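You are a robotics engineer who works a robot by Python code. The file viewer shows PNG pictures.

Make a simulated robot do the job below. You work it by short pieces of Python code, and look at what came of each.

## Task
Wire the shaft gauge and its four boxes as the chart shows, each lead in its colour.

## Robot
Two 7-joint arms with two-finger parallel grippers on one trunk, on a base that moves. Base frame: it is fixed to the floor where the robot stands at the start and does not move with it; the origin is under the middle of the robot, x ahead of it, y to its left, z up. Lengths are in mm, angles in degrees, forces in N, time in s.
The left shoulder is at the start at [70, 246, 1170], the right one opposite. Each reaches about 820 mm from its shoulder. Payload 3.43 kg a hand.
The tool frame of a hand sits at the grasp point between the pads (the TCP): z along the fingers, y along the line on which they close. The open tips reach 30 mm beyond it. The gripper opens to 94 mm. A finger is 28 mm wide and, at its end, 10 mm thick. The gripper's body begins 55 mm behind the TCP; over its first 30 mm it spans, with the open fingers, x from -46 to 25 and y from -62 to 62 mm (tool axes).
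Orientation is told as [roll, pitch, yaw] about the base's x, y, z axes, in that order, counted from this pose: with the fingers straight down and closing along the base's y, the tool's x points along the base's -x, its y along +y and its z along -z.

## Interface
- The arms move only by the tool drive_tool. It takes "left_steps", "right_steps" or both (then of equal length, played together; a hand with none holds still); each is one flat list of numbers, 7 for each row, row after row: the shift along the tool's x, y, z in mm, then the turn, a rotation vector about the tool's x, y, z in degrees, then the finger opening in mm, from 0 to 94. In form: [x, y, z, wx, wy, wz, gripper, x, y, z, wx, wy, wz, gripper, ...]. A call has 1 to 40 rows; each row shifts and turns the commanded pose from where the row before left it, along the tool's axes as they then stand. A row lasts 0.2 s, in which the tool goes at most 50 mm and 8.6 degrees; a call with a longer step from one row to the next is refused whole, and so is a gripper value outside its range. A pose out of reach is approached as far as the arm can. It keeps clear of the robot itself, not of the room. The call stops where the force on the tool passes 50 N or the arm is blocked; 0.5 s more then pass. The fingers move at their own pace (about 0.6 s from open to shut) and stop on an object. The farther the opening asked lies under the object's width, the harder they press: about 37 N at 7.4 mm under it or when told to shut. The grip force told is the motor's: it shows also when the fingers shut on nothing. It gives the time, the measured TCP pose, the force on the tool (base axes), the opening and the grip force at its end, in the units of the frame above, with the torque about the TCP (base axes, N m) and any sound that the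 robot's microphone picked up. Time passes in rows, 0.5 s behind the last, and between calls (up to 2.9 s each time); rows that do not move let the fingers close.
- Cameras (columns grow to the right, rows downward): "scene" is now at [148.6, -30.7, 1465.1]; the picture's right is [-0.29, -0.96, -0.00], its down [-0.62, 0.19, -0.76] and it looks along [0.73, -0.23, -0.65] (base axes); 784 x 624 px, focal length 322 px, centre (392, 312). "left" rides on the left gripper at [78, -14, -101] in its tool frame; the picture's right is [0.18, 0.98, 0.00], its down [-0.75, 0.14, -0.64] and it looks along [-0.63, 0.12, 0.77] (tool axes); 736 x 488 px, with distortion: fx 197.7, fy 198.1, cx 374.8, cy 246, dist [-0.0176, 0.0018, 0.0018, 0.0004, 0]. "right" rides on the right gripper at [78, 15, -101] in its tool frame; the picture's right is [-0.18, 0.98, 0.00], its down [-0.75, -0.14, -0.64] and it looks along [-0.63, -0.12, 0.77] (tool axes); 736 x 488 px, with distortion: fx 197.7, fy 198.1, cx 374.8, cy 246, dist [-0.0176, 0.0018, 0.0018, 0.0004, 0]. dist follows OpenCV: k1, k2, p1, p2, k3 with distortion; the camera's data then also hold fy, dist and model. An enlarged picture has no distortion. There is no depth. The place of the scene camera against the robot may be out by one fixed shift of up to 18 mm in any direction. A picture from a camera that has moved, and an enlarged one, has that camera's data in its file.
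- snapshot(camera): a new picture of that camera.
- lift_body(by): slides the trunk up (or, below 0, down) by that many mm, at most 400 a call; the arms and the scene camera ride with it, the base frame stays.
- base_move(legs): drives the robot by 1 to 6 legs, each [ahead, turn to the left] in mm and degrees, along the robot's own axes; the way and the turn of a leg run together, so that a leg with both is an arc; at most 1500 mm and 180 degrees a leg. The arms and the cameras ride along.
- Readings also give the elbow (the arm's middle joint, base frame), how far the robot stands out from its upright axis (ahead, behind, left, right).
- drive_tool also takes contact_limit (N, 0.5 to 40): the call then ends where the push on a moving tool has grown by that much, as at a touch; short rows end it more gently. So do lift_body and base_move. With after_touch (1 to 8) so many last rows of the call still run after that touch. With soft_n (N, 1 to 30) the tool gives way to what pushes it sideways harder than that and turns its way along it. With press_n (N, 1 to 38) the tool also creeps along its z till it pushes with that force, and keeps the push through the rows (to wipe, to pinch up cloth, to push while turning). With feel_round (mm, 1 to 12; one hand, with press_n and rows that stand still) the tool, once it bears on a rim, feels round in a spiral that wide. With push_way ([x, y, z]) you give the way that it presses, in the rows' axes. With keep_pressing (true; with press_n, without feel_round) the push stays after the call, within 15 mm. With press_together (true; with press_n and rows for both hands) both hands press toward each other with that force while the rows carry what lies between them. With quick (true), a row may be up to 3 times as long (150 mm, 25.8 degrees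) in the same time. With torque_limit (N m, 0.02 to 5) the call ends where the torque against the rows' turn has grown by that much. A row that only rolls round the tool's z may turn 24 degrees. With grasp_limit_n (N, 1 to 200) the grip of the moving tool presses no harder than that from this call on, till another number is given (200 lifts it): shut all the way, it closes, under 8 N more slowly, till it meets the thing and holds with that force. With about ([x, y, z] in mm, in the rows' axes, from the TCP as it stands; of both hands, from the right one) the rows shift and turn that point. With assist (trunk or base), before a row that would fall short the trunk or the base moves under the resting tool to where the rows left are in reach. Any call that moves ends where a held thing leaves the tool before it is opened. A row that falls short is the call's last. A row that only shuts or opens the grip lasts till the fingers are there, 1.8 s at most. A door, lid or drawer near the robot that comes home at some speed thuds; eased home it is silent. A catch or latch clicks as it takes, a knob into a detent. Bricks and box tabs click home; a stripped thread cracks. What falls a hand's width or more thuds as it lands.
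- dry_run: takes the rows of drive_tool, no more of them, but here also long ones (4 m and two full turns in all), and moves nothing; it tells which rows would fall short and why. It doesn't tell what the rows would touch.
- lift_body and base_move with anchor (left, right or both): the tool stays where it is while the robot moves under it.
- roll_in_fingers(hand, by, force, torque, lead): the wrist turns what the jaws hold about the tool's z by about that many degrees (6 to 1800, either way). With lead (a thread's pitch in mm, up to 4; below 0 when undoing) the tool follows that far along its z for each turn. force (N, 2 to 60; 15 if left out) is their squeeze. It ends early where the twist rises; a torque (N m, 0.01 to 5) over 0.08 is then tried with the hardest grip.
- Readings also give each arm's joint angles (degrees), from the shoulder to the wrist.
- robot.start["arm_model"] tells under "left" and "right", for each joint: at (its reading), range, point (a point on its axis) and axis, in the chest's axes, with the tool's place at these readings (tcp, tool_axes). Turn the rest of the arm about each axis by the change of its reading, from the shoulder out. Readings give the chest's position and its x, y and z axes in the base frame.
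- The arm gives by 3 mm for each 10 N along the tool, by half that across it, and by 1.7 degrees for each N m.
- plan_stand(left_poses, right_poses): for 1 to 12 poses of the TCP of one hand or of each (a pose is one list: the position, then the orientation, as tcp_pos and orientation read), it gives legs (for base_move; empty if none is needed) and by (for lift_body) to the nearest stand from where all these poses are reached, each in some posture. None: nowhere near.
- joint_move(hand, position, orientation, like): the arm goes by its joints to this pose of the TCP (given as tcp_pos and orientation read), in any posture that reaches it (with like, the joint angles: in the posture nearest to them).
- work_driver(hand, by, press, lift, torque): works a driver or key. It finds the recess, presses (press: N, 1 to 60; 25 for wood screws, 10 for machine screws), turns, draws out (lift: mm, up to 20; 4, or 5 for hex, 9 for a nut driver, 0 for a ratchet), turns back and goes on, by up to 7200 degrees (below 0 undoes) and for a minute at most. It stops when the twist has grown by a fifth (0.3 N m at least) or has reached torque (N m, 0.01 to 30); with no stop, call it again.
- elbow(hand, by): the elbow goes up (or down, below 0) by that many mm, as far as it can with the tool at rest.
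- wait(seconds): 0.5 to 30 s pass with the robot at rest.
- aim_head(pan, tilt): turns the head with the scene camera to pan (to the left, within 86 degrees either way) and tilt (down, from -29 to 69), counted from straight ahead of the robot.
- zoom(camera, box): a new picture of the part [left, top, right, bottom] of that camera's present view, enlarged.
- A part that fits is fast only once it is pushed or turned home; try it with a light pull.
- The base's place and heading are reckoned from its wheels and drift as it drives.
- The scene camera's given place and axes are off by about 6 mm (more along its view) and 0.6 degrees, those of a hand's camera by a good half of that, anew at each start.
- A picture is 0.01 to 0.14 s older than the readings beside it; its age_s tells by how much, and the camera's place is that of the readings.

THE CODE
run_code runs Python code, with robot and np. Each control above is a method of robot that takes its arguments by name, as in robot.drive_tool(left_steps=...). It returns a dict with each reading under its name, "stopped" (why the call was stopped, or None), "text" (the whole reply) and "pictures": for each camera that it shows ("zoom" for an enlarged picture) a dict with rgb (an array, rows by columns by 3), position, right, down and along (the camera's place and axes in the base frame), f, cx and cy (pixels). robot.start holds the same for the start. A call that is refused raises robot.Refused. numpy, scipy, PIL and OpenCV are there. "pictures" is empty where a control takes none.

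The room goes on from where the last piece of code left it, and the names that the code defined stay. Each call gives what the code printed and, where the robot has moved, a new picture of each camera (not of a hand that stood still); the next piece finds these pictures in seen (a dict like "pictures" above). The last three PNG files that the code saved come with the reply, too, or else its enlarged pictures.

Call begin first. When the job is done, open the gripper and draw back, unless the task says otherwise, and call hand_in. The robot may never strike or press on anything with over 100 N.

Request:
begin()

```text
The code runs in /workdir/runs/start0.
time_s: 0.0
left_tcp_pos: [423.6, 2.3, 1277.8]
left_orientation: [0.0, -0.1, 0.2]
left_contact_force: [0.2, 0.1, -0.6]
left_moment: [-0.01, 0.01, 0.0]
left_opening: 93.6
left_grasp_force: 0.0
left_joint angles: [153.6, 7.8, 58.2, 78.2, 11.3, -113.9, 90.5]
left_elbow: [215.0, 262.0, 1424.8]
right_tcp_pos: [354.7, -337.2, 1224.0]
right_orientation: [0.1, -0.2, 0.0]
right_contact_force: [0.1, 0.0, 0.1]
right_moment: [0.01, -0.02, -0.03]
right_opening: 93.8
right_grasp_force: 0.1
right_joint angles: [169.2, 73.1, 47.5, 115.4, 3.2, -148.1, 101.2]
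right_elbow: [108.9, -517.1, 1269.4]
trunk travel left (down, up): [-750.0, 90.0]
robot x, y, heading: [-2.5, -0.7, 0.1]
stands out: [479.0, 272.0, 336.0, 591.0]
chest position: [0.7, 0.3, 1170.7]
chest axes: [[1.0, 0.0, -0.0001], [0.0, 1.0, 0.0002], [0.0001, -0.0002, 1.0]]
head pan, tilt: [-17.2, 40.2]
at 0 s; pictures: scene, right, left
```

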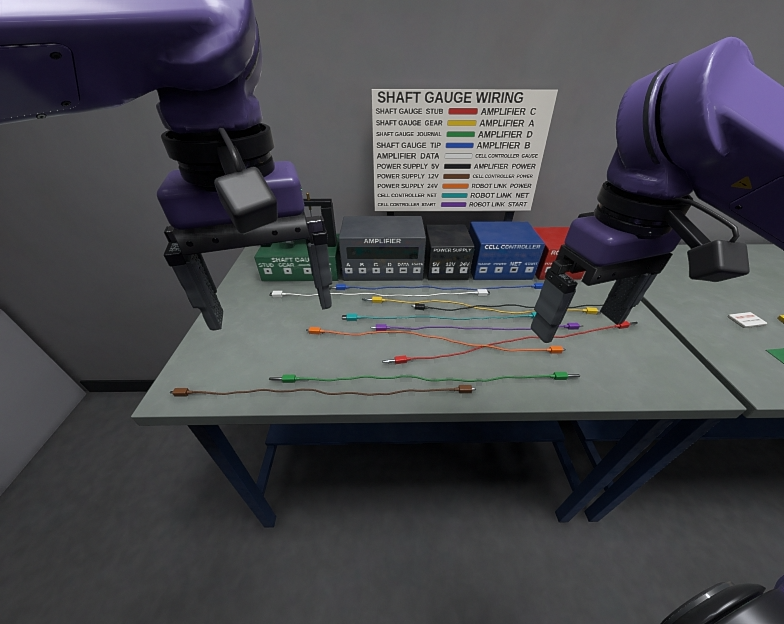

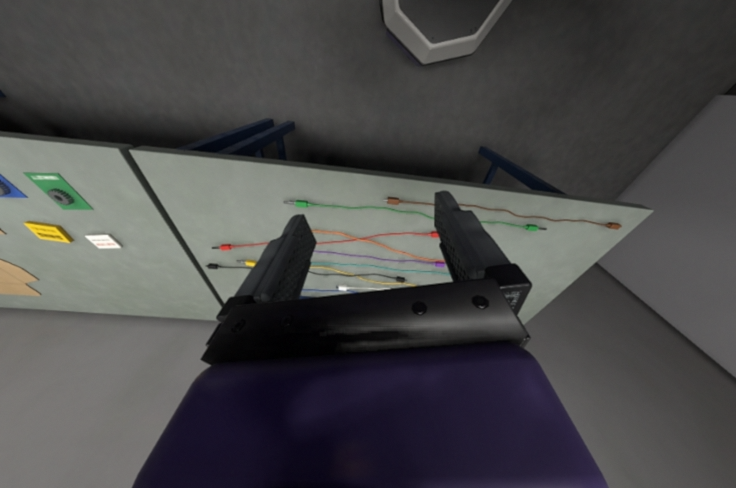

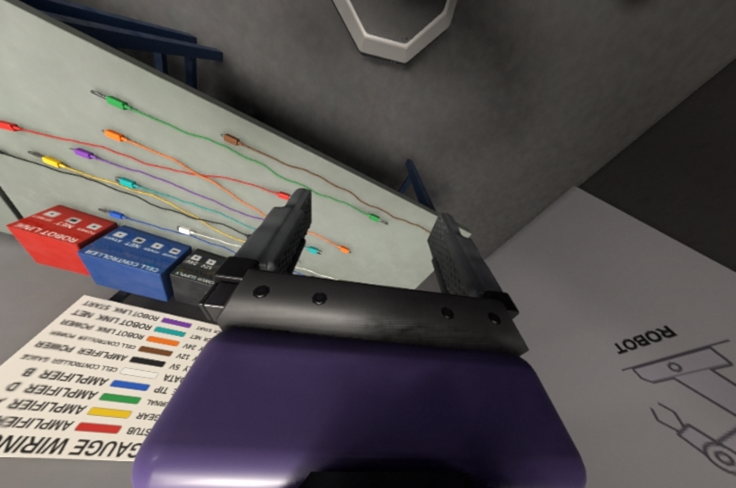

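```python
print(robot.start.keys())
print({k:v for k,v in robot.start.items() if k not in('pictures','text')})
p=robot.start['pictures']['scene']
print({k:v for k,v in p.items() if k!='rgb'})
r=robot.zoom(camera='scene',box=[360,80,570,220])
r=robot.zoom(camera='scene',box=[245,190,425,300])
r=robot.zoom(camera='scene',box=[420,190,600,300])
print(r['text'])
```

```text
dict_keys(['stopped', 'text', 'time_s', 'left_tcp_pos', 'left_orientation', 'left_contact_force', 'left_moment', 'left_opening', 'left_grasp_force', 'left_joint angles', 'left_elbow', 'right_tcp_pos', 'right_orientation', 'right_contact_force', 'right_moment', 'right_opening', 'right_grasp_force', 'right_joint angles', 'right_elbow', 'trunk travel left (down, up)', 'robot x, y, heading', 'stands out', 'chest position', 'chest axes', 'head pan, tilt', 'pictures', 'arm_model'])
{'stopped': None, 'time_s': 0.0, 'left_tcp_pos': [423.6, 2.3, 1277.8], 'left_orientation': [0.0, -0.1, 0.2], 'left_contact_force': [0.2, 0.1, -0.6], 'left_moment': [-0.01, 0.01, 0.0], 'left_opening': 93.6, 'left_grasp_force': 0.0, 'left_joint angles': [153.6, 7.8, 58.2, 78.2, 11.3, -113.9, 90.5], 'left_elbow': [215.0, 262.0, 1424.8], 'right_tcp_pos': [354.7, -337.2, 1224.0], 'right_orientation': [0.1, -0.2, 0.0], 'right_contact_force': [0.1, 0.0, 0.1], 'right_moment': [0.01, -0.02, -0.03], 'right_opening': 93.8, 'right_grasp_force': 0.1, 'right_joint angles': [169.2, 73.1, 47.5, 115.4, 3.2, -148.1, 101.2], 'right_elbow': [108.9, -517.1, 1269.4], 'trunk travel left (down, up)': [-750.0, 90.0], 'robot x, y, heading': [-2.5, -0.7, 0.1], 'stands out': [479.0, 272.0, 336.0, 591.0], 'chest position': [0.7, 0.3, 1170.7], 'chest axes': [[1.0, 0.0, -0.0001], [0.0, 1.0, 0.0002], [0.0001, -0.0002, 1.0]], 'head pan, tilt': [-17.2, 40.2], 'arm_model':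 {'left': {'at': [153.64, 7.79, 58.24, 78.17, 11.27, -113.85, 90.51], 'range': [[-66.0, 170.0], [-23.0, 147.0], [-147.0, 147.0], [2.0, 144.0], [-164.0, 164.0], [-164.0, 164.0], [-172.0, 172.0]], 'point': [[69.9, 177.3, 0.0], [69.9, 246.5, 0.0], [108.1, 258.3, 77.1], [212.7, 260.8, 253.2], [286.7, 184.6, 285.6], [423.6, 3.4, 298.0], [423.7, 3.3, 243.0]], 'axis': [[0.0, -1.0, 0.0002], [-0.896, 0.0001, 0.444], [-0.4399, -0.1357, -0.8878], [0.7302, 0.5214, -0.4415], [-0.6019, 0.7967, -0.0546], [-0.8665, 0.0074, 0.4992], [-0.0011, 0.001, 1.0]], 'slides': [False, False, False, False, False, False, False], 'tcp': [423.8, 3.2, 108.0], 'tool_axes': [[-1.0, -0.001, -0.0011], [-0.001, 1.0, -0.001], [0.0011, -0.001, -1.0]]}, 'right': {'at': [169.25, 73.13, 47.46, 115.41, 3.15, -148.14, 101.19], 'range': [[-66.0, 170.0], [-23.0, 147.0], [-147.0, 147.0], [2.0, 144.0], [-164.0, 164.0], [-164.0, 164.0], [-172.0, 172.0]], 'point': [[69.9, -176.9, 0.1], [69.9, -246.1, 0.1], [74.6, -329.2, 24.9], [109.1, -516.8, 99.5], [195.2, -475.1, 156.1], [353.4, -337.7, 244.6], [353.5, -337.7, 189.6]], 'axis': [[0.0, -1.0, 0.0002], [0.9825, 0.0, -0.1865], [0.0541, -0.9569, 0.2853], [-0.6032, 0.1964, 0.773], [0.6955, 0.6038, 0.3894], [0.8509, 0.169, -0.4975], [0.003, 0.001, -1.0]], 'slides': [False, False, False, False, False, False, False], 'tcp': [353.9, -337.6, 54.6], 'tool_axes': [[-1.0, -0.0005, -0.003], [-0.0005, 1.0, 0.001], [0.003, 0.001, -1.0]]}}}
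{'position': array([ 148.6,  -30.7, 1465.1]), 'right': array([-2.950e-01, -9.555e-01, -1.000e-04]), 'down': array([-0.6172,  0.1907, -0.7633]), 'along': array([ 0.7294, -0.2251, -0.646 ]), 'f': 322.1, 'cx': 392.0, 'cy': 312.0, 'age_s': 0.101}
4.36 times; it has an f, cx and cy of its own
at 0 s; pictures: 002_zoom.png, 003_zoom.png, 004_zoom.png
```

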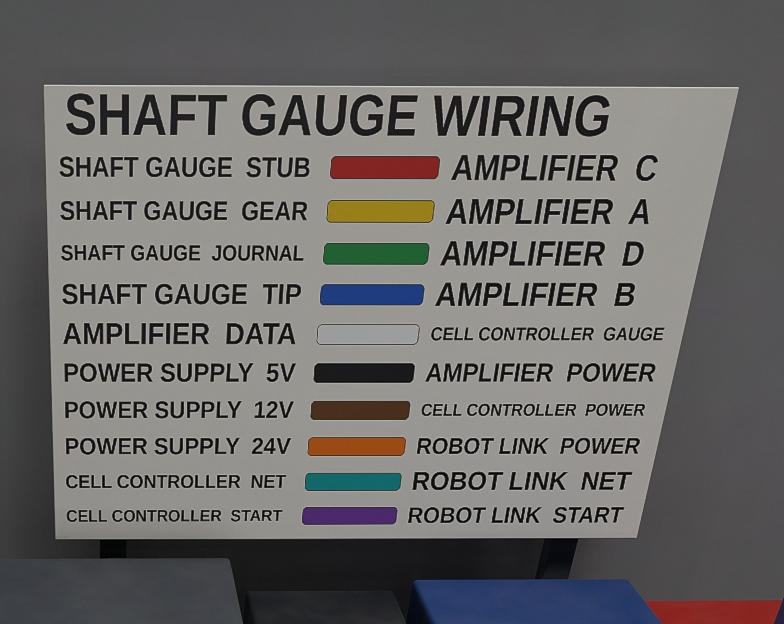

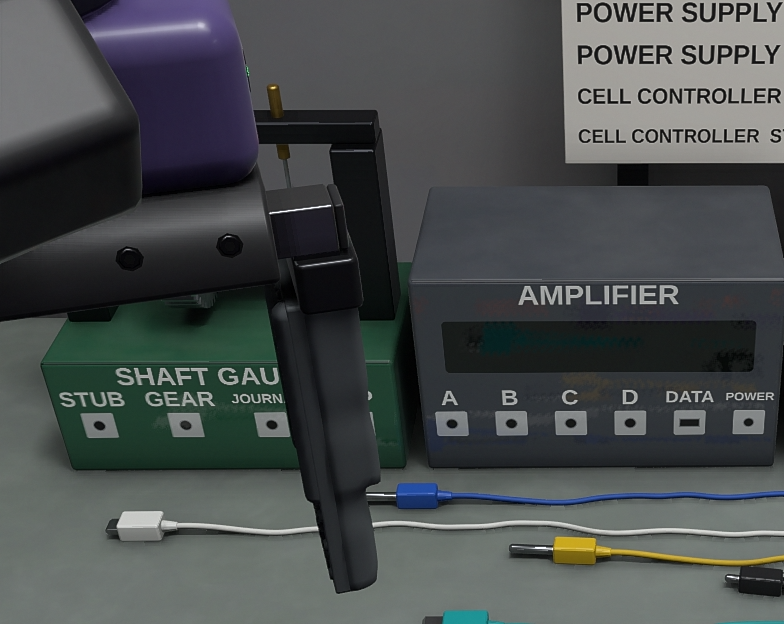

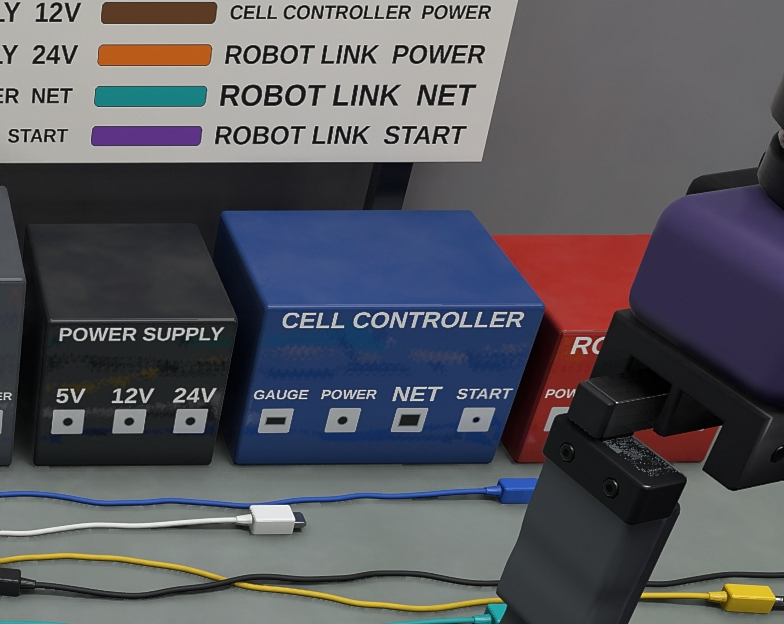

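```python
import cv2, time
from scipy.spatial.transform import Rotation as Rot
from PIL import Image, ImageDraw
np.set_printoptions(precision=2,suppress=True,linewidth=150)
R0=np.diag([-1.,1,-1])
def ori2R(o): return Rot.from_euler('xyz',o,degrees=True).as_matrix()@R0
def R2ori(R): return Rot.from_matrix(R@R0.T).as_euler('xyz',degrees=True)
def ray(p,u,v):
    if p.get('dist') is not None:
        K=np.array([[p['f'],0,p['cx']],[0,p.get('fy',p['f']),p['cy']],[0,0,1]])
        x,y=cv2.undistortPoints(np.array([[[u,v]]],float),K,np.array(p['dist'],float))[0,0]
    else:
        x=(u-p['cx'])/p['f']; y=(v-p['cy'])/p['f']
    d=x*np.array(p['right'])+y*np.array(p['down'])+np.array(p['along'])
    return np.array(p['position'],float), d/np.linalg.norm(d)
def proj(p,X):
    d=np.array(X,float)-p['position']
    c=np.array([d@p['right'],d@p['down'],d@p['along']])
    if p.get('dist') is not None:
        K=np.array([[p['f'],0,p['cx']],[0,p.get('fy',p['f']),p['cy']],[0,0,1]])
        return cv2.projectPoints(c[None],np.zeros(3),np.zeros(3),K,np.array(p['dist'],float))[0][0,0]
    return np.array([p['cx']+p['f']*c[0]/c[2],p['cy']+p['f']*c[1]/c[2]])
def tri(rays):
    A=np.zeros((3,3));b=np.zeros(3)
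    for o,d in rays:
        M=np.eye(3)-np.outer(d,d);A+=M;b+=M@o
    X=np.linalg.solve(A,b)
    return X,[round(float(np.linalg.norm((np.eye(3)-np.outer(d,d))@(X-o))),2) for o,d in rays]
def onz(p,u,v,z):
    o,d=ray(p,u,v); return o+d*(z-o[2])/d[2]
P=robot.start['pictures']
print({k:v for k,v in P['left'].items() if k!='rgb'})
for n,s,r_,l in [('greenR',(560,376),(302,204),(118,103)),('brownR',(465,389),(393,201),(231,139)),('greenL',(289,378),(531,228),(376,217)),('redR',(623,324),(226,247),(8,126))]:
    print(n,tri([ray(P['scene'],*s),ray(P['right'],*r_),ray(P['left'],*l)]))
print(tri([ray(P['scene'],132,417),ray(P['right'],653,210)]))
print(tri([ray(P['scene'],746,410),ray(P['right'],134,150)]))
```

```text
{'position': array([ 345.6,  -12. , 1379.7]), 'right': array([-0.19,  0.98, -0.  ]), 'down': array([0.75, 0.14, 0.64]), 'along': array([ 0.63,  0.12, -0.77]), 'f': 197.7, 'cx': 374.8, 'cy': 246.0, 'fy': 198.1, 'dist': array([-0.02,  0.  ,  0.  ,  0.  ,  0.  ]), 'model': 'radial', 'age_s': 0.089}
greenR (array([ 476.16, -539.31,  879.51]), [7.14, 4.9, 4.88])
brownR (array([ 508.09, -315.92,  881.32]), [6.99, 4.0, 5.68])
greenL (array([659.47,  51.83, 873.9 ]), [5.73, 6.03, 7.97])
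redR (array([ 563.1 , -807.82,  887.87]), [9.86, 8.44, 5.72])
(array([676.24, 386.38, 853.59]), [2.96, 2.96])
(array([ 287.36, -816.75,  900.57]), [2.59, 2.59])
at 0 s; pictures: none, as the robot has not moved
```

```python
for n,uv in [('edgeL',(132,417)),('edgeR',(746,410)),('greenBL',(261,280)),('greenBR',(338,280)),('ampBL',(343,279)),('blueBR',(533,279))]:
    X=onz(P['scene'],*uv,870); a=np.radians(-17.2)
    print(n,X, X[0]*np.cos(a)+X[1]*np.sin(a), -X[0]*np.sin(a)+X[1]*np.cos(a))
S={}
def upd(r):
    for k,v in r.items():
        if k not in('pictures','text'): S[k]=v
    return r
upd(robot.start)
r=upd(robot.base_move(legs=[[0,-17.3]]))
print(r['text'])
r=upd(robot.aim_head(pan=0,tilt=40))
print(r['text'])
```

```text
edgeL [658.29 373.92 870.  ] 518.2788592808927 551.8549751103238
edgeR [ 295.89 -855.39  870.  ] 535.604799553393 -729.6351988715522
greenBL [1099.19  120.19  870.  ] 1014.4868927148854 439.85716122975884
greenBR [1025.54 -118.23  870.  ] 1014.6358122002662 190.3217406360983
ampBL [1026.41 -134.76  870.  ] 1020.3519997103704 174.78569225789286
blueBR [ 843.95 -725.43  870.  ] 1020.7203484540437 -443.42751792461
time_s: 1.6
left_tcp_pos: [405.4, -129.8, 1277.6]
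left_orientation: [-0.1, -0.1, -18.1]
left_contact_force: [0.5, 0.3, 0.0]
left_moment: [-0.02, 0.01, 0.01]
left_opening: 93.6
left_grasp_force: 0.0
left_joint angles: [153.6, 7.7, 58.2, 78.1, 11.3, -113.8, 90.5]
left_elbow: [282.5, 183.6, 1422.4]
right_tcp_pos: [232.0, -431.5, 1223.7]
right_orientation: [0.0, 0.0, -18.1]
right_contact_force: [-0.2, 0.5, -0.3]
right_moment: [-0.02, 0.0, -0.03]
right_opening: 93.8
right_grasp_force: 0.1
right_joint angles: [169.3, 73.1, 47.4, 115.4, 3.1, -148.1, 101.1]
right_elbow: [-56.0, -523.9, 1270.0]
trunk travel left (down, up): [-750.0, 90.0]
robot x, y, heading: [-1.2, -1.1, -17.9]
stands out: [480.0, 272.0, 336.0, 591.0]
chest position: [1.2, 0.8, 1170.7]
chest axes: [[0.9504, -0.311, -0.0004], [0.311, 0.9504, -0.0005], [0.0005, 0.0004, 1.0]]
head pan, tilt: [-17.2, 40.2]
time_s: 2.8
left_tcp_pos: [404.9, -130.1, 1277.8]
left_orientation: [0.0, 0.0, -18.1]
left_contact_force: [0.2, 0.0, 1.3]
left_moment: [0.04, 0.0, 0.02]
left_opening: 93.6
left_grasp_force: 0.0
left_joint angles: [153.6, 7.7, 58.2, 78.1, 11.3, -113.8, 90.5]
left_elbow: [282.5, 183.6, 1422.4]
right_tcp_pos: [231.9, -432.0, 1223.6]
right_orientation: [0.1, -0.1, -18.1]
right_contact_force: [-0.6, 0.3, 0.9]
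right_moment: [0.01, -0.02, 0.05]
right_opening: 93.8
right_grasp_force: 0.0
right_joint angles: [169.2, 73.1, 47.4, 115.4, 3.1, -148.1, 101.1]
right_elbow: [-56.0, -523.9, 1270.0]
trunk travel left (down, up): [-750.0, 90.0]
robot x, y, heading: [-1.2, -1.1, -17.9]
stands out: [479.0, 272.0, 335.0, 591.0]
chest position: [0.7, 0.3, 1170.7]
chest axes: [[0.9506, -0.3104, -0.0001], [0.3104, 0.9506, 0.0001], [0.0001, -0.0002, 1.0]]
head pan, tilt: [0.0, 40.0]
at 3 s; pictures: scene, right, left
```

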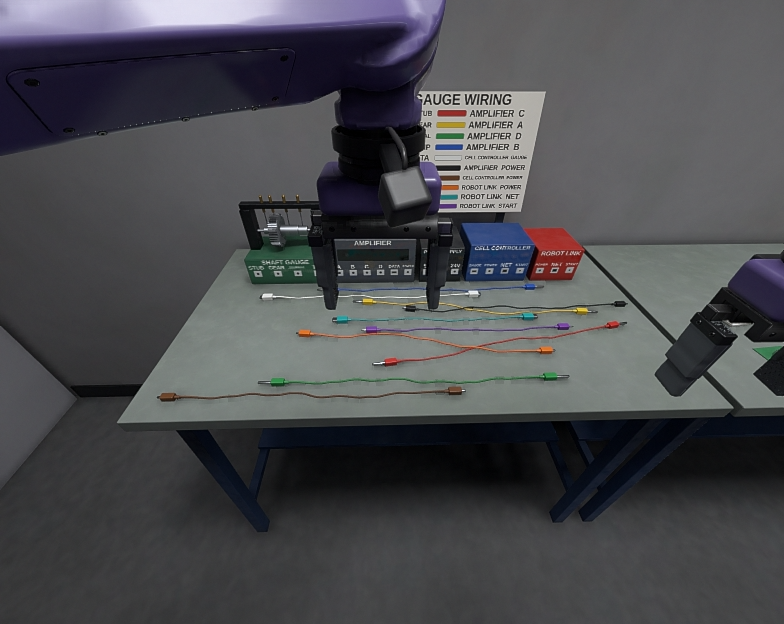

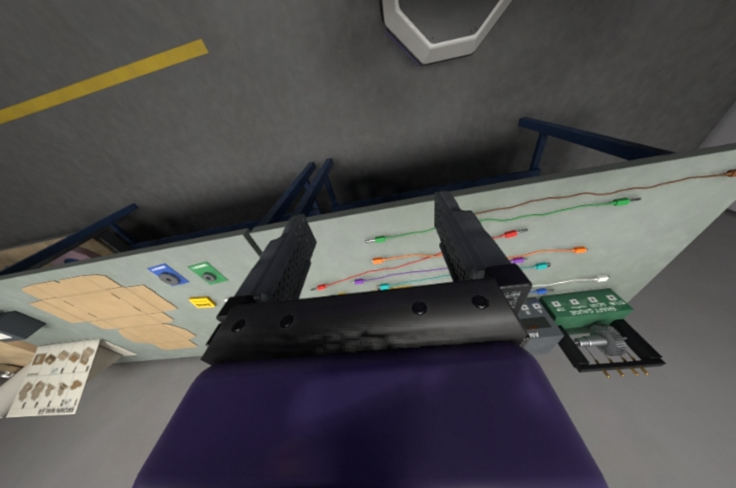

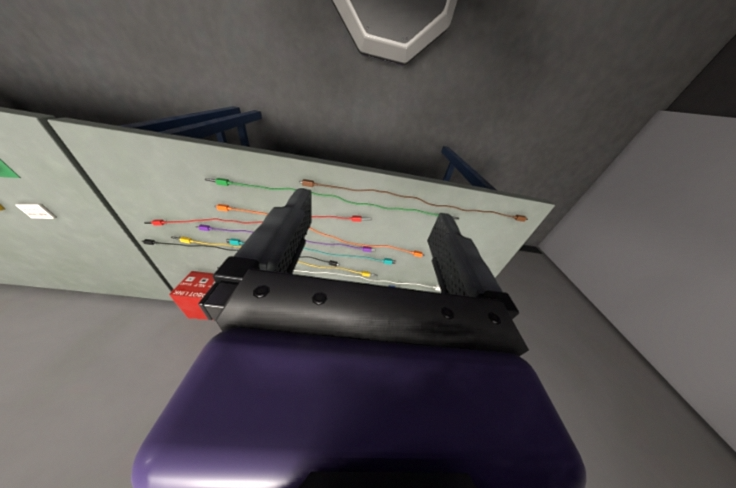

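```python
YAW=-16.7
def setW(y):
    global YAW,RW
    YAW=y; RW=Rot.from_euler('z',y,degrees=True).as_matrix()
setW(-16.7)
def W(X): return RW.T@np.array(X,float)      # base -> work
def B(X): return RW@np.array(X,float)        # work -> base
def pose(h): return W(S[h+'_tcp_pos']), RW.T@ori2R(S[h+'_orientation'])
def Rw(yaw=0,tilt=0,roll=0):
    # tilt>0: fingers point forward-down
    return Rot.from_euler('z',yaw,degrees=True).as_matrix()@Rot.from_euler('x',roll,degrees=True).as_matrix()@Rot.from_euler('y',-tilt,degrees=True).as_matrix()@R0
G={'left':94.,'right':94.}
def mkrows(p0,Ra,wps,g,step=40,astep=8):
    rows=[];p=np.array(p0,float);R=Ra.copy()
    for wp in wps:
        p1=np.array(wp[0],float);R1=R if wp[1] is None else wp[1]
        if len(wp)>2 and wp[2] is not None: g=wp[2]
        rv=Rot.from_matrix(R.T@R1).as_rotvec()
        n=max(1,int(np.ceil(np.linalg.norm(p1-p)/step)),int(np.ceil(np.degrees(np.linalg.norm(rv))/astep)))
        dp=(p1-p)/n;dR=Rot.from_rotvec(rv/n).as_matrix()
        for i in range(n):
            rows.append(list(R.T@dp)+list(np.degrees(rv/n))+[g]);R=R@dR
        p=p1;R=R1
    return rows
def flat(rows): return [float(x) for r in rows for x in r]
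def st(h,r=None):
    p,R=pose(h)
    e=Rot.from_matrix(R@R0.T).as_euler('xyz',degrees=True)
    print(h,'p',p,'rpy',e,'F',W(S[h+'_contact_force']),'M',W(S[h+'_moment']),'op',S[h+'_opening'],'gf',S[h+'_grasp_force'],'stop',S['stopped'],'t',S['time_s'])
def extra(r):
    keys=[k for k in r if k not in('pictures','text')]
    for l in r['text'].split('\n'):
        if l.split(':')[0] not in robot.start: print('   >>',l)
def path(h,wps,step=40,astep=8,quiet=False,**kw):
    p,R=pose(h)
    rows=mkrows(p,R,wps,G[h],step,astep)
    for i in range(0,len(rows),40):
        r=upd(robot.drive_tool(**{h+'_steps':flat(rows[i:i+40])},**kw))
        G[h]=rows[min(i+39,len(rows)-1)][6]
        if not quiet: extra(r)
        if r['stopped']: break
    if not quiet: st(h)
    return r
def go(h,p,R=None,g=None,**kw): return path(h,[(p,R,g)],**kw)
def dry(h,wps):
    p,R=pose(h)
    rows=mkrows(p,R,wps,G[h],1000,170)
    r=robot.dry_run(**{h+'_steps':flat(rows)}); print(r['text']); return r
st('left');st('right')
r=go('left',[350,380,1220],Rw(0,0))
r=upd(robot.base_move(legs=[[150,0]]));print(r['text'])
```

```text
left p [ 425.21   -8.26 1277.8 ] rpy [ 0.   0.  -1.4] F [0.19 0.06 1.3 ] M [0.04 0.01 0.02] op 93.6 gf 0.0 stop None t 2.8
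right p [ 346.26 -347.14 1223.6 ] rpy [ 0.1 -0.1 -1.4] F [-0.66  0.11  0.9 ] M [ 0.02 -0.02  0.05] op 93.8 gf 0.0 stop None t 2.8
   >> left hand out of reach, approached as far as the arm can: row 10 (row 10: joint 1, 6 at its end (1 is at the shoulder); short by 20.0 mm and 0.0 degrees)
   >> left joints allow a turn about the tool's z of: [280.0, -50.0]
left p [ 353.27  358.54 1220.1 ] rpy [ 0.1 -0.4  0.2] F [-0.71  0.62  0.  ] M [-0.01  0.01 -0.01] op 93.6 gf 0.1 stop None t 5.5
time_s: 7.0
left_tcp_pos: [582.9, 194.6, 1222.2]
left_orientation: [0.1, -0.4, -16.7]
left_contact_force: [-0.3, -0.4, 0.1]
left_moment: [-0.01, -0.04, 0.01]
left_opening: 93.6
left_grasp_force: 0.0
left_joint angles: [170.8, 79.2, 47.8, 115.5, 12.7, -163.5, 113.7]
left_elbow: [403.0, 421.0, 1242.7]
right_tcp_pos: [371.3, -479.6, 1224.5]
right_orientation: [0.1, -0.3, -18.2]
right_contact_force: [-0.1, 0.0, -1.1]
right_moment: [-0.02, -0.06, 0.0]
right_opening: 93.8
right_grasp_force: 0.0
right_joint angles: [169.4, 73.0, 47.4, 115.2, 3.3, -148.2, 101.1]
right_elbow: [85.8, -570.2, 1270.5]
trunk travel left (down, up): [-749.0, 91.0]
robot x, y, heading: [145.3, -46.9, -18.2]
stands out: [404.0, 272.0, 598.0, 591.0]
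chest position: [141.3, -45.8, 1169.2]
chest axes: [[0.9498, -0.3129, 0.0028], [0.3129, 0.9498, -0.0001], [-0.0026, 0.0009, 1.0]]
head pan, tilt: [0.1, 40.0]
at 7 s; pictures: scene, right, left
```

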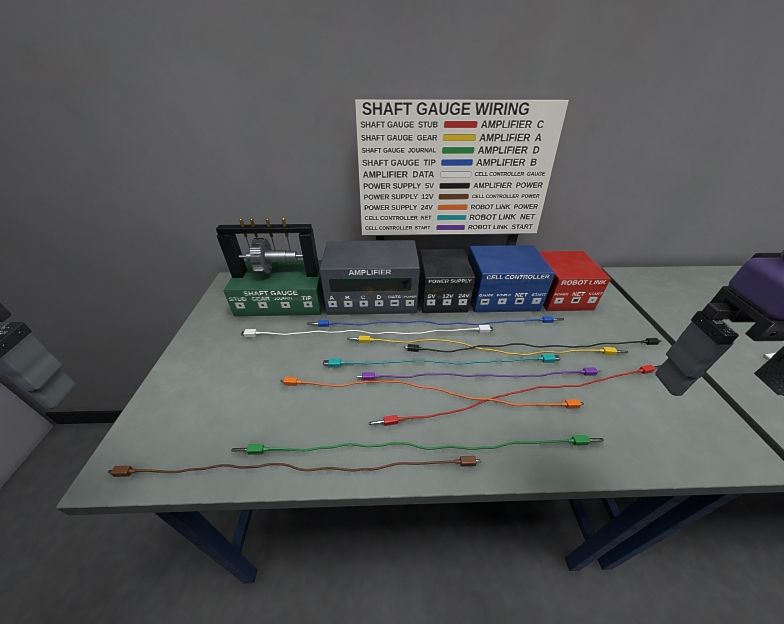

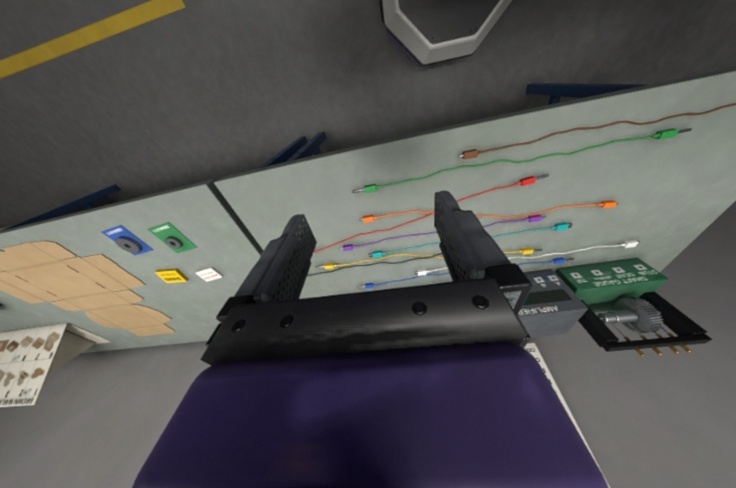

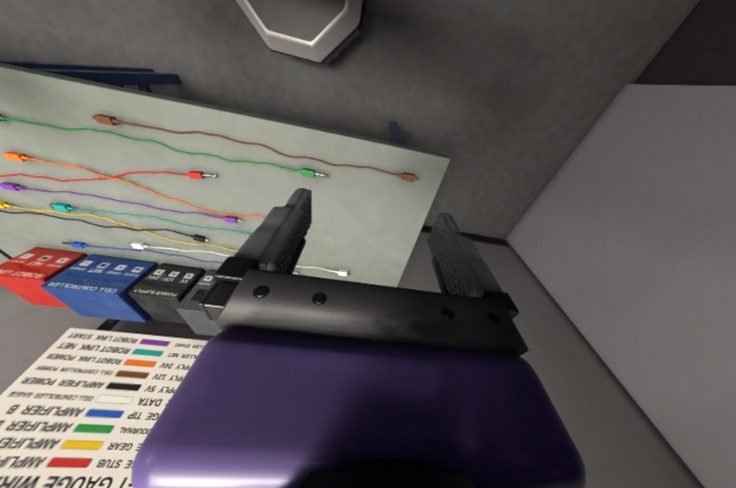

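```python
sc1=seen['scene']
Z={}
Z['a']=robot.zoom(camera='scene',box=[215,250,425,400])['pictures']['zoom']
Z['b']=robot.zoom(camera='scene',box=[410,250,670,420])['pictures']['zoom']
Z['c']=robot.zoom(camera='scene',box=[90,340,430,510])['pictures']['zoom']
```

```text
at 7 s; pictures: 011_zoom.png, 012_zoom.png, 013_zoom.png
```

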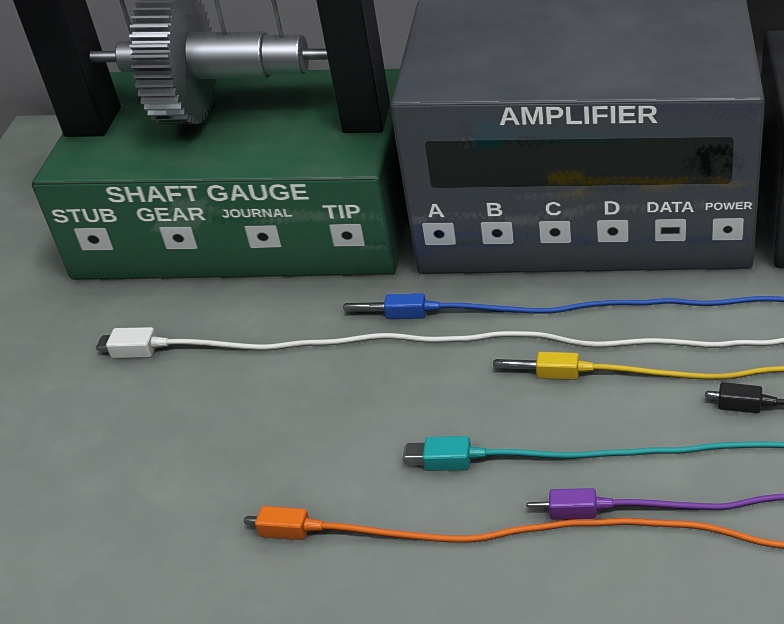

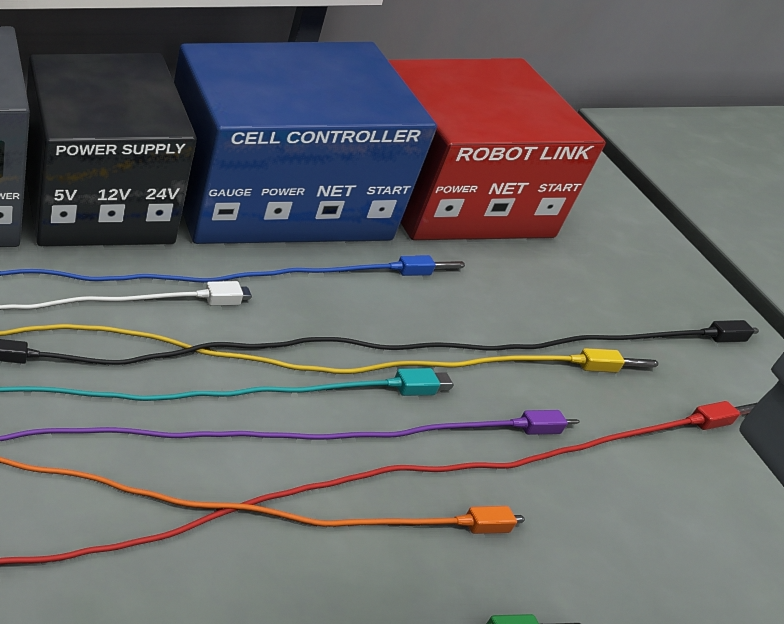

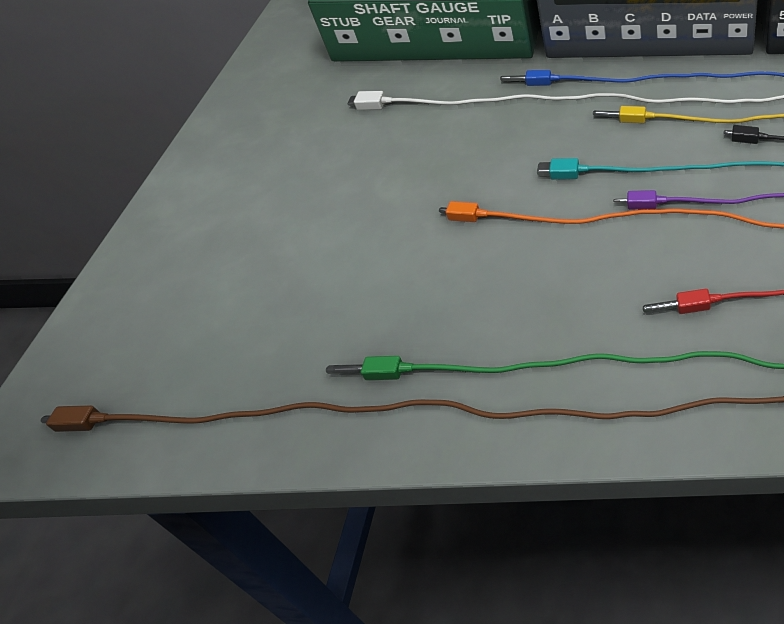

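```python
plugs={'blueL':(322,323),'blueR':(548,320),'whiteL':(250,333),'whiteR':(485,328),'yellowL':(365,339),'yellowR':(610,350.5),'blackL':(413,348),'blackR':(653,341),'tealL':(335,363),'tealR':(549,357),'purpleL':(368,376),'purpleR':(590,371),'orangeL':(290,381),'orangeR':(573,403),'redL':(391,420),'redR':(647,369),'greenL':(256,449),'greenR':(581,440),'brownL':(121,471),'brownR':(468,461)}
PL={}
for k,uv in plugs.items():
    PL[k]=W(onz(sc1,*uv,878)); print(k,PL[k])
print('box bases')
for uv in [(68,279),(395,273),(415,271),(753,267)]: print(W(onz(Z['a'],*uv,870)))
for uv in [(37,245),(176,243),(192,243),(393,240),(410,239),(557,238)]: print(W(onz(Z['b'],*uv,870)))
print('edge',[W(onz(sc1,*uv,870)) for uv in[(56,508),(780,484),(222,272),(604,266)]])
def onx(p,u,v,x):
    o,d=ray(p,u,v);o=W(o);d=W(d);return o+d*(x-o[0])/d[0]
socks={'STUB':('a',93,239),'GEAR':('a',178,238),'JOURNAL':('a',262,237),'TIP':('a',346,236),'A':('a',438,234),'B':('a',497,233),'C':('a',554,232),'D':('a',612,231),'DATA':('a',670,230),'APOW':('a',727,229),'5V':('b',63,214),'12V':('b',111,213),'24V':('b',159,212),'GAUGE':('b',226,211),'CPOW':('b',277,210),'CNET':('b',329,210),'CSTART':('b',381,209),'RPOW':('b',449,208),'RNET':('b',499,207),'RSTART':('b',549,207)}
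SK={}
for k,(z,u,v) in socks.items():
    SK[k]=onx(Z[z],u,v,1020);print(k,SK[k])
```

```text
blueL [962.03 165.92 878.  ]
blueR [ 958.4  -456.32  878.  ]
whiteL [927.21 350.19 878.  ]
whiteR [ 930.53 -274.3   878.  ]
yellowL [896.91  46.1  878.  ]
yellowR [ 840.54 -564.78  878.  ]
blackL [861.74 -75.48 878.  ]
blackR [ 870.53 -693.31  878.  ]
tealL [817.28 114.66 878.  ]
tealR [ 823.05 -404.41  878.  ]
purpleL [776.02  34.58 878.  ]
purpleR [ 777.36 -482.54  878.  ]
orangeL [766.3  210.58 878.  ]
orangeR [ 692.36 -403.1   878.  ]
redL [662.15 -15.58 878.  ]
redR [ 779.84 -619.25  878.  ]
greenL [607.91 240.06 878.  ]
greenR [ 609.79 -380.5   878.  ]
brownL [573.19 469.05 878.  ]
brownR [ 575.   -154.45  878.  ]
box bases
[1006.81  424.35  870.  ]
[1007.48  176.81  870.  ]
[1009.46  161.83  870.  ]
[1007.54  -97.54  870.  ]
[1007.76 -113.63  870.  ]
[1007.3 -246.7  870. ]
[1006.91 -261.99  870.  ]
[1006.4  -455.71  870.  ]
[1007.47 -472.6   870.  ]
[1005.32 -614.5   870.  ]
edge [array([518.23, 546.37, 870.  ]), array([ 524.15, -696.36,  870.  ]), array([1239.81,  543.32,  870.  ]), array([1244.24, -770.42,  870.  ])]
STUB [1020.    401.54  897.92]
GEAR [1020.    338.    897.58]
JOURNAL [1020.    275.    897.25]
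TIP [1020.    211.8   896.92]
A [1020.    142.24  897.43]
B [1020.     97.57  897.49]
C [1020.     54.33  897.57]
D [1020.     10.25  897.64]
DATA [1020.    -33.9   897.71]
APOW [1020.    -77.37  897.8 ]
5V [1020.   -137.81  897.46]
12V [1020.   -183.32  897.74]
24V [1020.   -228.9   898.02]
GAUGE [1020.   -292.74  897.93]
CPOW [1020.   -341.39  898.16]
CNET [1020.   -391.4   897.15]
CSTART [1020.   -441.24  897.36]
RPOW [1020.   -506.67  897.25]
RNET [1020.   -554.8   897.49]
RSTART [1020.   -603.49  896.52]
at 7 s; pictures: none, as the robot has not moved
```

```python
AM=robot.start['arm_model']
def fk(h,q,pts=False):
    m=AM[h];T=np.eye(4);out=[];axes=[]
    for i in range(7):
        a=np.array(m['axis'][i]);a=a/np.linalg.norm(a);c=np.array(m['point'][i])
        out.append(T[:3,:3]@c+T[:3,3]);axes.append(T[:3,:3]@a)
        R=Rot.from_rotvec(a*np.radians(q[i]-m['at'][i])).as_matrix()
        Ti=np.eye(4);Ti[:3,:3]=R;Ti[:3,3]=c-R@c;T=T@Ti
    p=T[:3,:3]@np.array(m['tcp'])+T[:3,3];R=T[:3,:3]@np.array(m['tool_axes']).T
    return (p,R,np.array(out),np.array(axes)) if pts else (p,R)
def chest(): return W(S['chest position']), RW.T@np.array(S['chest axes'])
c,Rc=chest();print(c,Rc)
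for h in('left','right'):
    p,R=fk(h,S[h+'_joint angles']);print(c+Rc@p,pose(h)[0])
    p,R,o,a=fk(h,S[h+'_joint angles'],True);print(np.linalg.norm(o[3]-o[1]),np.linalg.norm(o[5]-o[3]),np.linalg.norm(p-o[5]))
r=robot.zoom(camera='scene',box=[130,440,680,624])
r=robot.zoom(camera='right',box=[240,170,520,320])
r=robot.zoom(camera='scene',box=[640,260,784,410])
```

```text
[ 148.5    -3.26 1169.2 ] [[ 0.82 -0.57  0.  ]
 [ 0.57  0.82  0.  ]
 [-0.    0.    1.  ]]
[ 220.09  495.97 1220.86] [ 502.39  353.89 1222.2 ]
291.0440665383627 335.7686600467136 190.00021366863012
[ 632.42  -77.44 1223.82] [ 493.46 -352.67 1224.5 ]
291.02489400613086 335.8769163192682 190.00068419274524
at 7 s; pictures: 014_zoom.png, 015_zoom.png, 016_zoom.png
```

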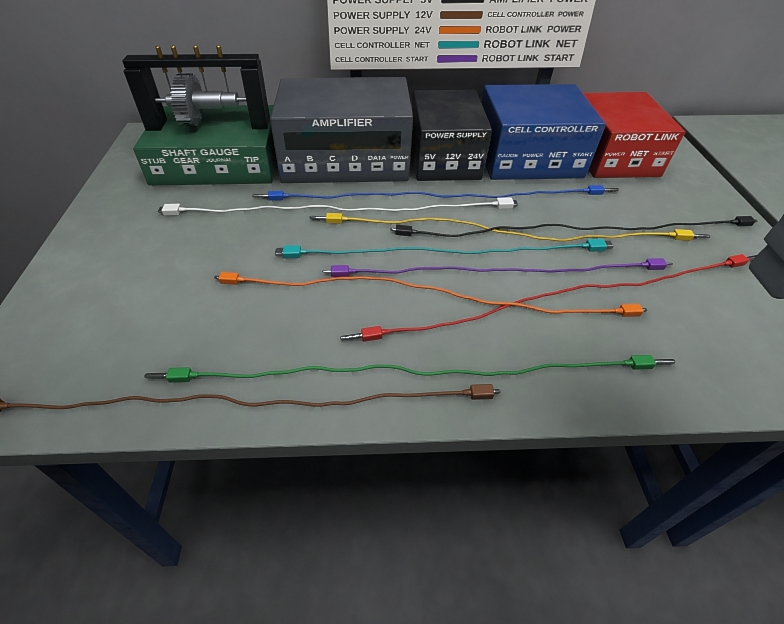

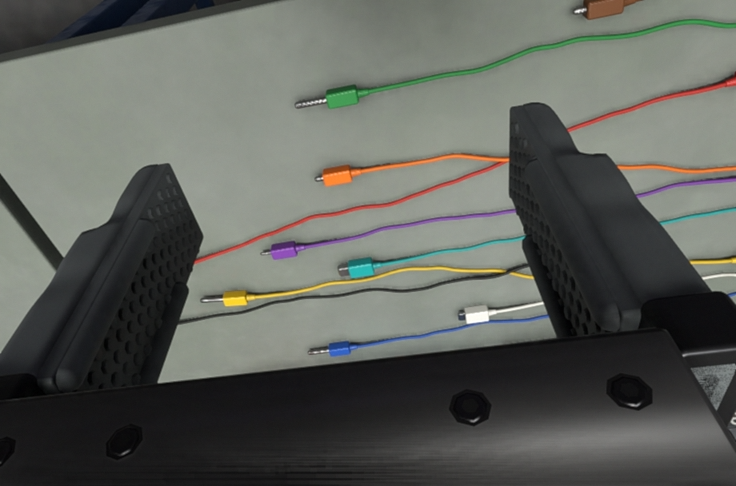

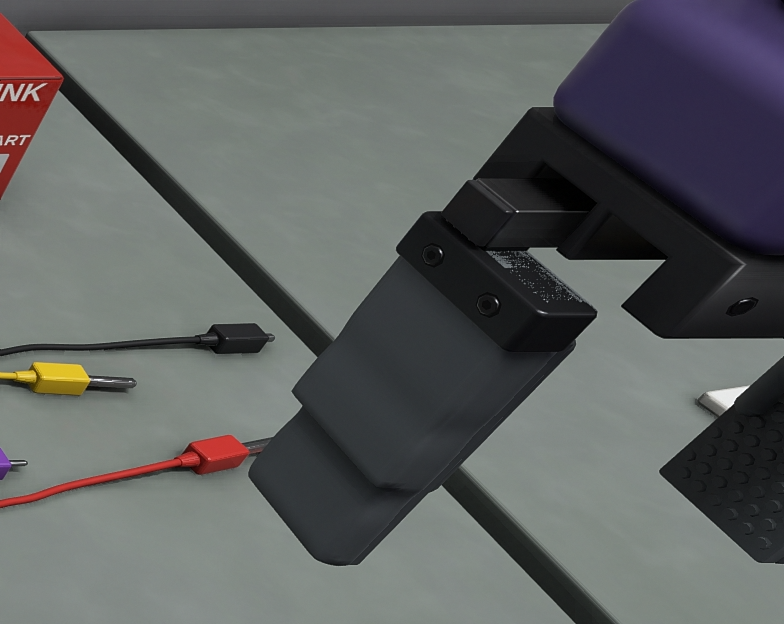

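```python
def chest(): return W(S['chest position']), RW.T@np.array(S['chest axes']).T
c,Rc=chest()
for h in('left','right'):
    p,R=fk(h,S[h+'_joint angles']);print(c+Rc@p,pose(h)[0])
RNG=np.array(AM['left']['range'])
def _rod(a,t):
    K=np.array([[0,-a[2],a[1]],[a[2],0,-a[0]],[-a[1],a[0],0]]);return np.eye(3)+np.sin(t)*K+(1-np.cos(t))*K@K
AX={h:np.array([np.array(a)/np.linalg.norm(a) for a in AM[h]['axis']]) for h in AM}
PT={h:np.array(AM[h]['point']) for h in AM}
def fk(h,q,pts=False):
    m=AM[h];R=np.eye(3);t=np.zeros(3);out=[];axes=[]
    for i in range(7):
        a=AX[h][i];c=PT[h][i]
        out.append(R@c+t);axes.append(R@a)
        Ri=_rod(a,np.radians(q[i]-m['at'][i]));t=t+R@(c-Ri@c);R=R@Ri
    p=R@np.array(m['tcp'])+t;R=R@np.array(m['tool_axes']).T
    return (p,R,np.array(out),np.array(axes)) if pts else (p,R)
def ik(h,p,R,q0,it=60):
    q=np.array(q0,float);mid=RNG.mean(1);half=(RNG[:,1]-RNG[:,0])/2
    for k in range(it):
        pc,Rc_,o,a=fk(h,q,True)
        e=np.r_[(p-pc)/200,Rot.from_matrix(R@Rc_.T).as_rotvec()]
        J=np.vstack([np.cross(a,pc-o).T/200,a.T])
        Ji=J.T@np.linalg.inv(J@J.T+1e-3*np.eye(6))
        u=(q-mid)/half
        dq=Ji@e+(np.eye(7)-Ji@J)@(-0.3*u**5)*(k<it-8)
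        n=np.abs(dq).max()
        if n>0.4:dq*=0.4/n
        q=np.clip(q+np.degrees(dq),RNG[:,0],RNG[:,1])
    pc,Rc_=fk(h,q)
    return q,np.linalg.norm(p-pc)+200*np.linalg.norm(Rot.from_matrix(R@Rc_.T).as_rotvec())
def margin(q): return np.minimum(q-RNG[:,0],RNG[:,1]-q).min()
QL0=np.array(robot.start['left_joint angles']);QR0=np.array(robot.start['right_joint angles'])
def test(h,cpos,p,R,q0=None):
    q0=(QL0 if h=='left' else QR0) if q0 is None else q0
    q,e=ik(h,np.array(p)-cpos,R,q0);return q,e
for cz in(1170,1250):
  cpos=np.array([330,-100,cz])
  print('cz',cz)
  for k,X in PL.items():
    yaw=90 if k[-1]=='L' else -90
    R=Rw(yaw,30);p=X-22*R[:,2]
    s=k.ljust(8)
    for h in('left','right'):
        q,e=test(h,cpos,p,R);s+=' | %s e%4.0f m%3.0f %s'%(h[0],e,margin(q),np.round(q).astype(int))
    print(s)
  for k,X in SK.items():
    R=Rw(0,30);p=np.array([988,X[1],907])-22*R[:,2]
    s=k.ljust(8)
    for h in('left','right'):
        q,e=test(h,cpos,p,R);s+=' | %s e%4.0f m%3.0f %s'%(h[0],e,margin(q),np.round(q).astype(int))
    print(s)
```

```text
0
blueL    | l e   0 m 16 [109  -7   5  56 -15 -75 139] | r e 152 m  0 [ 76 -23  88   9 -48 -73 -37]
blueR    | l e 291 m 10 [ 77 -13  77  27 -46 -66 -23] | r e   0 m 26 [112   3   3  61 -23 -68 132]
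whiteL   | l e   0 m 28 [116   5 -10  70 -18 -54 118] | r e 429 m  9 [ 72 -14  87  25 -65 -68 -12]
whiteR   | l e   0 m  1 [ 81 -22  77  15 -36 -73 -41] | r e   0 m 10 [112 -13  13  60 -17 -80 151]
yellowL  | l e   0 m  7 [116 -16  16  69 -18 -77 156] | r e   0 m 22 [ 85  -1  76  54 -48 -62 -28]
yellowR  | l e 341 m  0 [ 76 -23  75  26 -59 -64  -8] | r e   0 m 36 [129  16  -5  95 -47 -48 136]
blackL   | l e   7 m  0 [110 -23  28  57 -17 -93 172] | r e   0 m 47 [ 93  24  69  85 -51 -53 -28]
blackR   | l e 635 m  0 [ 70 -23  77   8 -56 -64  -7] | r e   0 m 46 [120  46  14  72 -64 -66 126]
tealL    | l e   0 m  8 [132 -15  11  99 -22 -56 153] | r e   0 m 18 [ 85  -5  78  65 -62 -57  -9]
tealR    | l e 107 m  0 [ 78 -23  83  30 -59 -65 -19] | r e   0 m 12 [132 -11   0 102 -25 -46 141]
purpleL  | l e   0 m  2 [134 -21  22 100 -20 -62 164] | r e   0 m 35 [ 92  12  70  92 -68 -48  -2]
purpleR  | l e 338 m  0 [ 73 -23  89  18 -70 -66 -14] | r e   0 m 14 [135  -9 -10 113 -31 -32 133]
orangeL  | l e   0 m  9 [138 -14   0 116 -28 -37 143] | r e   2 m  0 [ 78 -23  83  50 -70 -62  -3]
orangeR  | l e   0 m  6 [ 78 -17  82  71 -83 -61  16] | r e   0 m  2 [145 -21   3 131 -31 -27 148]
redL     | l e  34 m  0 [146 -23  37 114 -15 -57 172] | r e   0 m 23 [ 99  22  64 121 -91 -43  24]
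redR     | l e 608 m  0 [ 68 -23  70   2 -47 -71 -21] | r e   0 m 19 [129  70  26 105 -84 -92 153]
greenL   | l e  72 m  0 [148 -23   0 144 -19  -7 128] | r e  20 m  0 [ 71 -23  84  74 -95 -68  30]
greenR   | l e   0 m 10 [ 77 -13  81  90 -94 -65  36] | r e  36 m  0 [153 -23  15 144 -33 -20 158]
brownL   | l e   0 m  7 [ 163   34  -47  135 -114  -35  163] | r e 531 m  0 [  61  -23   87   44 -101  -75   31]
brownR   | l e   0 m  6 [  95   26   64  138 -108  -51   46] | r e 101 m  0 [160 -23  53 122  -3 -53 172]
STUB     | l e   0 m 62 [108  59  47  68 -60 -45  14] | r e 661 m  0 [ 81 -23  72   9 -81 -86 104]
GEAR     | l e   0 m 59 [111  57  46  77 -71 -44  30] | r e 574 m  0 [ 81 -23  74   9 -85 -83  98]
JOURNAL  | l e   0 m 57 [113  52  44  84 -78 -44  45] | r e 489 m  0 [ 81 -23  76   9 -87 -81  92]
TIP      | l e   0 m 55 [115  45  41  87 -82 -43  57] | r e 401 m  0 [ 81 -23  78   9 -89 -78  86]
A        | l e   0 m 54 [116  34  39  89 -83 -43  69] | r e 301 m  0 [ 81 -23  79   9 -90 -75  80]
B        | l e   0 m 51 [116  28  39  88 -82 -43  75] | r e 276 m  0 [ 79 -23  79   2 -88 -70  65]
C        | l e   0 m 45 [115  22  41  86 -81 -45  80] | r e 146 m  0 [ 83 -23  77  14 -86 -73  74]
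D        | l e   0 m 40 [112  17  44  83 -80 -48  84] | r e   0 m  8 [ 88 -15  73  41 -86 -74  86]
DATA     | l e   0 m 35 [109  12  49  79 -80 -53  87] | r e   0 m 18 [ 93  -5  69  56 -85 -71  89]
APOW     | l e   0 m 30 [105   7  54  73 -80 -59  89] | r e   0 m 26 [ 97   3  64  65 -84 -67  90]
5V       | l e   0 m 22 [ 97  -1  63  62 -82 -67  90] | r e   0 m 35 [102  12  59  75 -84 -62  89]
12V      | l e   0 m 14 [ 92  -9  69  51 -84 -72  88] | r e   0 m 41 [104  18  56  81 -86 -59  87]
24V      | l e   0 m  2 [ 86 -21  74  32 -85 -74  82] | r e   0 m 48 [106  25  55  85 -87 -57  83]
GAUGE    | l e 299 m  0 [ 77 -23  51   2 -59 -75  66] | r e   0 m 56 [106  35  54  88 -89 -55  77]
CPOW     | l e 210 m  0 [ 87 -23  61  25 -73 -76  89] | r e   0 m 55 [106  41  54  89 -89 -53  70]
CNET     | l e 299 m  0 [ 88 -23  54  25 -65 -78  93] | r e   0 m 56 [106  48  54  88 -87 -52  62]
CSTART   | l e 448 m  0 [ 83 -23  59   9 -66 -79  89] | r e   0 m 58 [106  53  54  86 -85 -50  53]
RPOW     | l e 592 m  0 [ 81 -23  48   3 -52 -86  95] | r e   0 m 63 [106  58  54  81 -78 -48  39]
RNET     | l e 675 m  0 [ 81 -23  41   2 -45 -90 101] | r e   0 m 65 [105  60  54  75 -72 -48  28]
RSTART   | l e 744 m  0 [ 81 -23  38   2 -40 -93 106] | r e   0 m 66 [104  60  53  68 -63 -47  15]
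cz 1250
blueL    | l e   0 m 16 [ 96  -7   4  45 -18 -72 140] | r e 198 m 11 [ 67 -12  88  25 -60 -66 -33]
blueR    | l e 297 m  0 [ 65 -23  82   8 -51 -65 -35] | r e   0 m 28 [ 98   5   9  51 -31 -67 136]
whiteL   | l e   0 m 28 [103   5 -10  61 -18 -50 119] | r e 450 m  9 [ 63 -14  85  25 -72 -64 -14]
whiteR   | l e  45 m 10 [ 72 -13  78  28 -47 -63 -41] | r e   0 m 10 [ 98 -13  13  50 -23 -77 153]
yellowL  | l e   0 m  7 [103 -16  14  60 -23 -74 158] | r e   0 m 17 [ 75  -6  76  42 -51 -58 -36]
yellowR  | l e 399 m  3 [ 65 -20  75  25 -68 -60 -10] | r e   0 m 33 [116  13  -6  88 -50 -40 139]
blackL   | l e  16 m  0 [ 95 -23  27  47 -25 -91 172] | r e   0 m 43 [ 84  20  67  77 -54 -47 -35]
blackR   | l e 642 m  7 [ 65 -16  68  25 -62 -60   2] | r e   0 m 48 [106  38  11  64 -59 -53 124]
tealL    | l e   0 m  5 [118 -18   7  92 -27 -50 157] | r e   0 m 14 [ 74  -9  77  56 -68 -53 -17]
tealR    | l e 232 m  0 [ 68 -23  95   2 -56 -67 -59] | r e   0 m  9 [118 -14  -4  95 -27 -39 144]
purpleL  | l e   1 m  0 [119 -23  17  93 -27 -57 169] | r e   0 m 32 [ 83   9  67  85 -75 -43  -7]
purpleR  | l e 364 m  0 [ 62 -23  86  13 -75 -60 -21] | r e   0 m 12 [120 -11 -12 106 -35 -24 139]
orangeL  | l e   0 m  3 [122 -20  -5 109 -30 -28 146] | r e  66 m  0 [ 67 -23  83  39 -77 -57 -12]
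orangeR  | l e   0 m  4 [ 66 -19  81  63 -92 -57   9] | r e  24 m  0 [127 -23  -3 123 -36 -17 154]
redL     | l e  68 m  0 [131 -23  29 108 -24 -48 172] | r e   0 m 30 [  85   20   61  114 -104  -41   24]
redR     | l e 575 m  0 [ 60 -23  78   9 -75 -58 -11] | r e   0 m 17 [120  55  16  98 -87 -68 155]
greenL   | l e 119 m  0 [ 104   64   32  138  -95 -104  172] | r e  26 m  0 [  57  -23   82   66 -106  -64   23]
greenR   | l e   0 m 10 [  63  -13   78   83 -106  -62   30] | r e  83 m  0 [134 -23   8 137 -52  -6 172]
brownL   | l e   0 m  1 [ 159   55  -44  127 -122  -50  171] | r e 645 m  0 [  46  -23   85   27 -113  -67   20]
brownR   | l e   0 m 15 [  74   29   65  129 -121  -55   39] | r e 167 m  0 [146 -23  44 118 -14 -42 172]
STUB     | l e   0 m 59 [ 97  54  46  61 -55 -34   6] | r e 677 m  7 [ 77 -16  69  25 -90 -91 116]
GEAR     | l e   0 m 68 [102  51  40  71 -69 -30  26] | r e 581 m  7 [ 76 -16  70  25 -92 -87 109]
JOURNAL  | l e   0 m 64 [106  44  34  78 -79 -28  44] | r e 483 m  6 [ 76 -17  70  25 -94 -83 103]
TIP      | l e   0 m 59 [109  36  31  82 -87 -28  61] | r e 378 m  5 [ 75 -18  70  25 -94 -78  97]
A        | l e   0 m 49 [109  26  30  83 -90 -29  75] | r e 237 m  3 [ 76 -20  70  25 -94 -74  91]
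B        | l e   0 m 44 [108  21  32  82 -91 -32  81] | r e 131 m  0 [ 77 -23  68  25 -91 -70  87]
C        | l e   0 m 39 [106  16  35  80 -90 -36  85] | r e 239 m  0 [ 71 -23  58   2 -75 -64  67]
D        | l e   0 m 35 [103  12  40  77 -89 -41  88] | r e   0 m  2 [ 77 -21  71  27 -92 -65  79]
DATA     | l e   0 m 32 [ 99   9  46  73 -89 -47  90] | r e   0 m 14 [ 83  -9  68  47 -93 -65  87]
APOW     | l e   0 m 27 [ 94   4  53  66 -89 -54  91] | r e   0 m 23 [ 87   0  63  58 -92 -61  90]
5V       | l e   0 m 19 [ 87  -4  62  55 -91 -61  89] | r e   0 m 31 [ 93   8  56  69 -93 -56  90]
12V      | l e   0 m 10 [ 81 -13  68  41 -92 -65  85] | r e   0 m 38 [ 96  15  53  75 -94 -52  89]
24V      | l e 122 m  0 [ 74 -23  71  12 -90 -64  72] | r e   0 m 44 [ 98  21  50  79 -96 -48  87]
GAUGE    | l e 300 m  0 [ 71 -23  61   2 -81 -66  73] | r e   0 m 52 [100  29  48  82 -97 -44  80]
CPOW     | l e 269 m  7 [ 79 -16  61  30 -83 -70  93] | r e   0 m 59 [100  36  47  83 -97 -42  74]
CNET     | l e 351 m  3 [ 80 -20  49  25 -71 -73  95] | r e   0 m 62 [100  41  47  82 -95 -39  65]
CSTART   | l e 441 m  3 [ 81 -20  46  25 -66 -76 100] | r e   0 m 64 [101  46  46  80 -90 -36  54]
RPOW     | l e 550 m  3 [ 81 -20  43  25 -60 -80 107] | r e   0 m 69 [100  51  46  75 -80 -34  37]
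RNET     | l e 621 m  0 [ 75 -23  47   9 -60 -79 103] | r e   0 m 67 [ 98  54  48  69 -70 -34  22]
RSTART   | l e 728 m  0 [ 75 -23  42   5 -51 -86 109] | r e   0 m 59 [ 95  55  50  61 -57 -35   7]
at 7 s; pictures: none, as the robot has not moved
```

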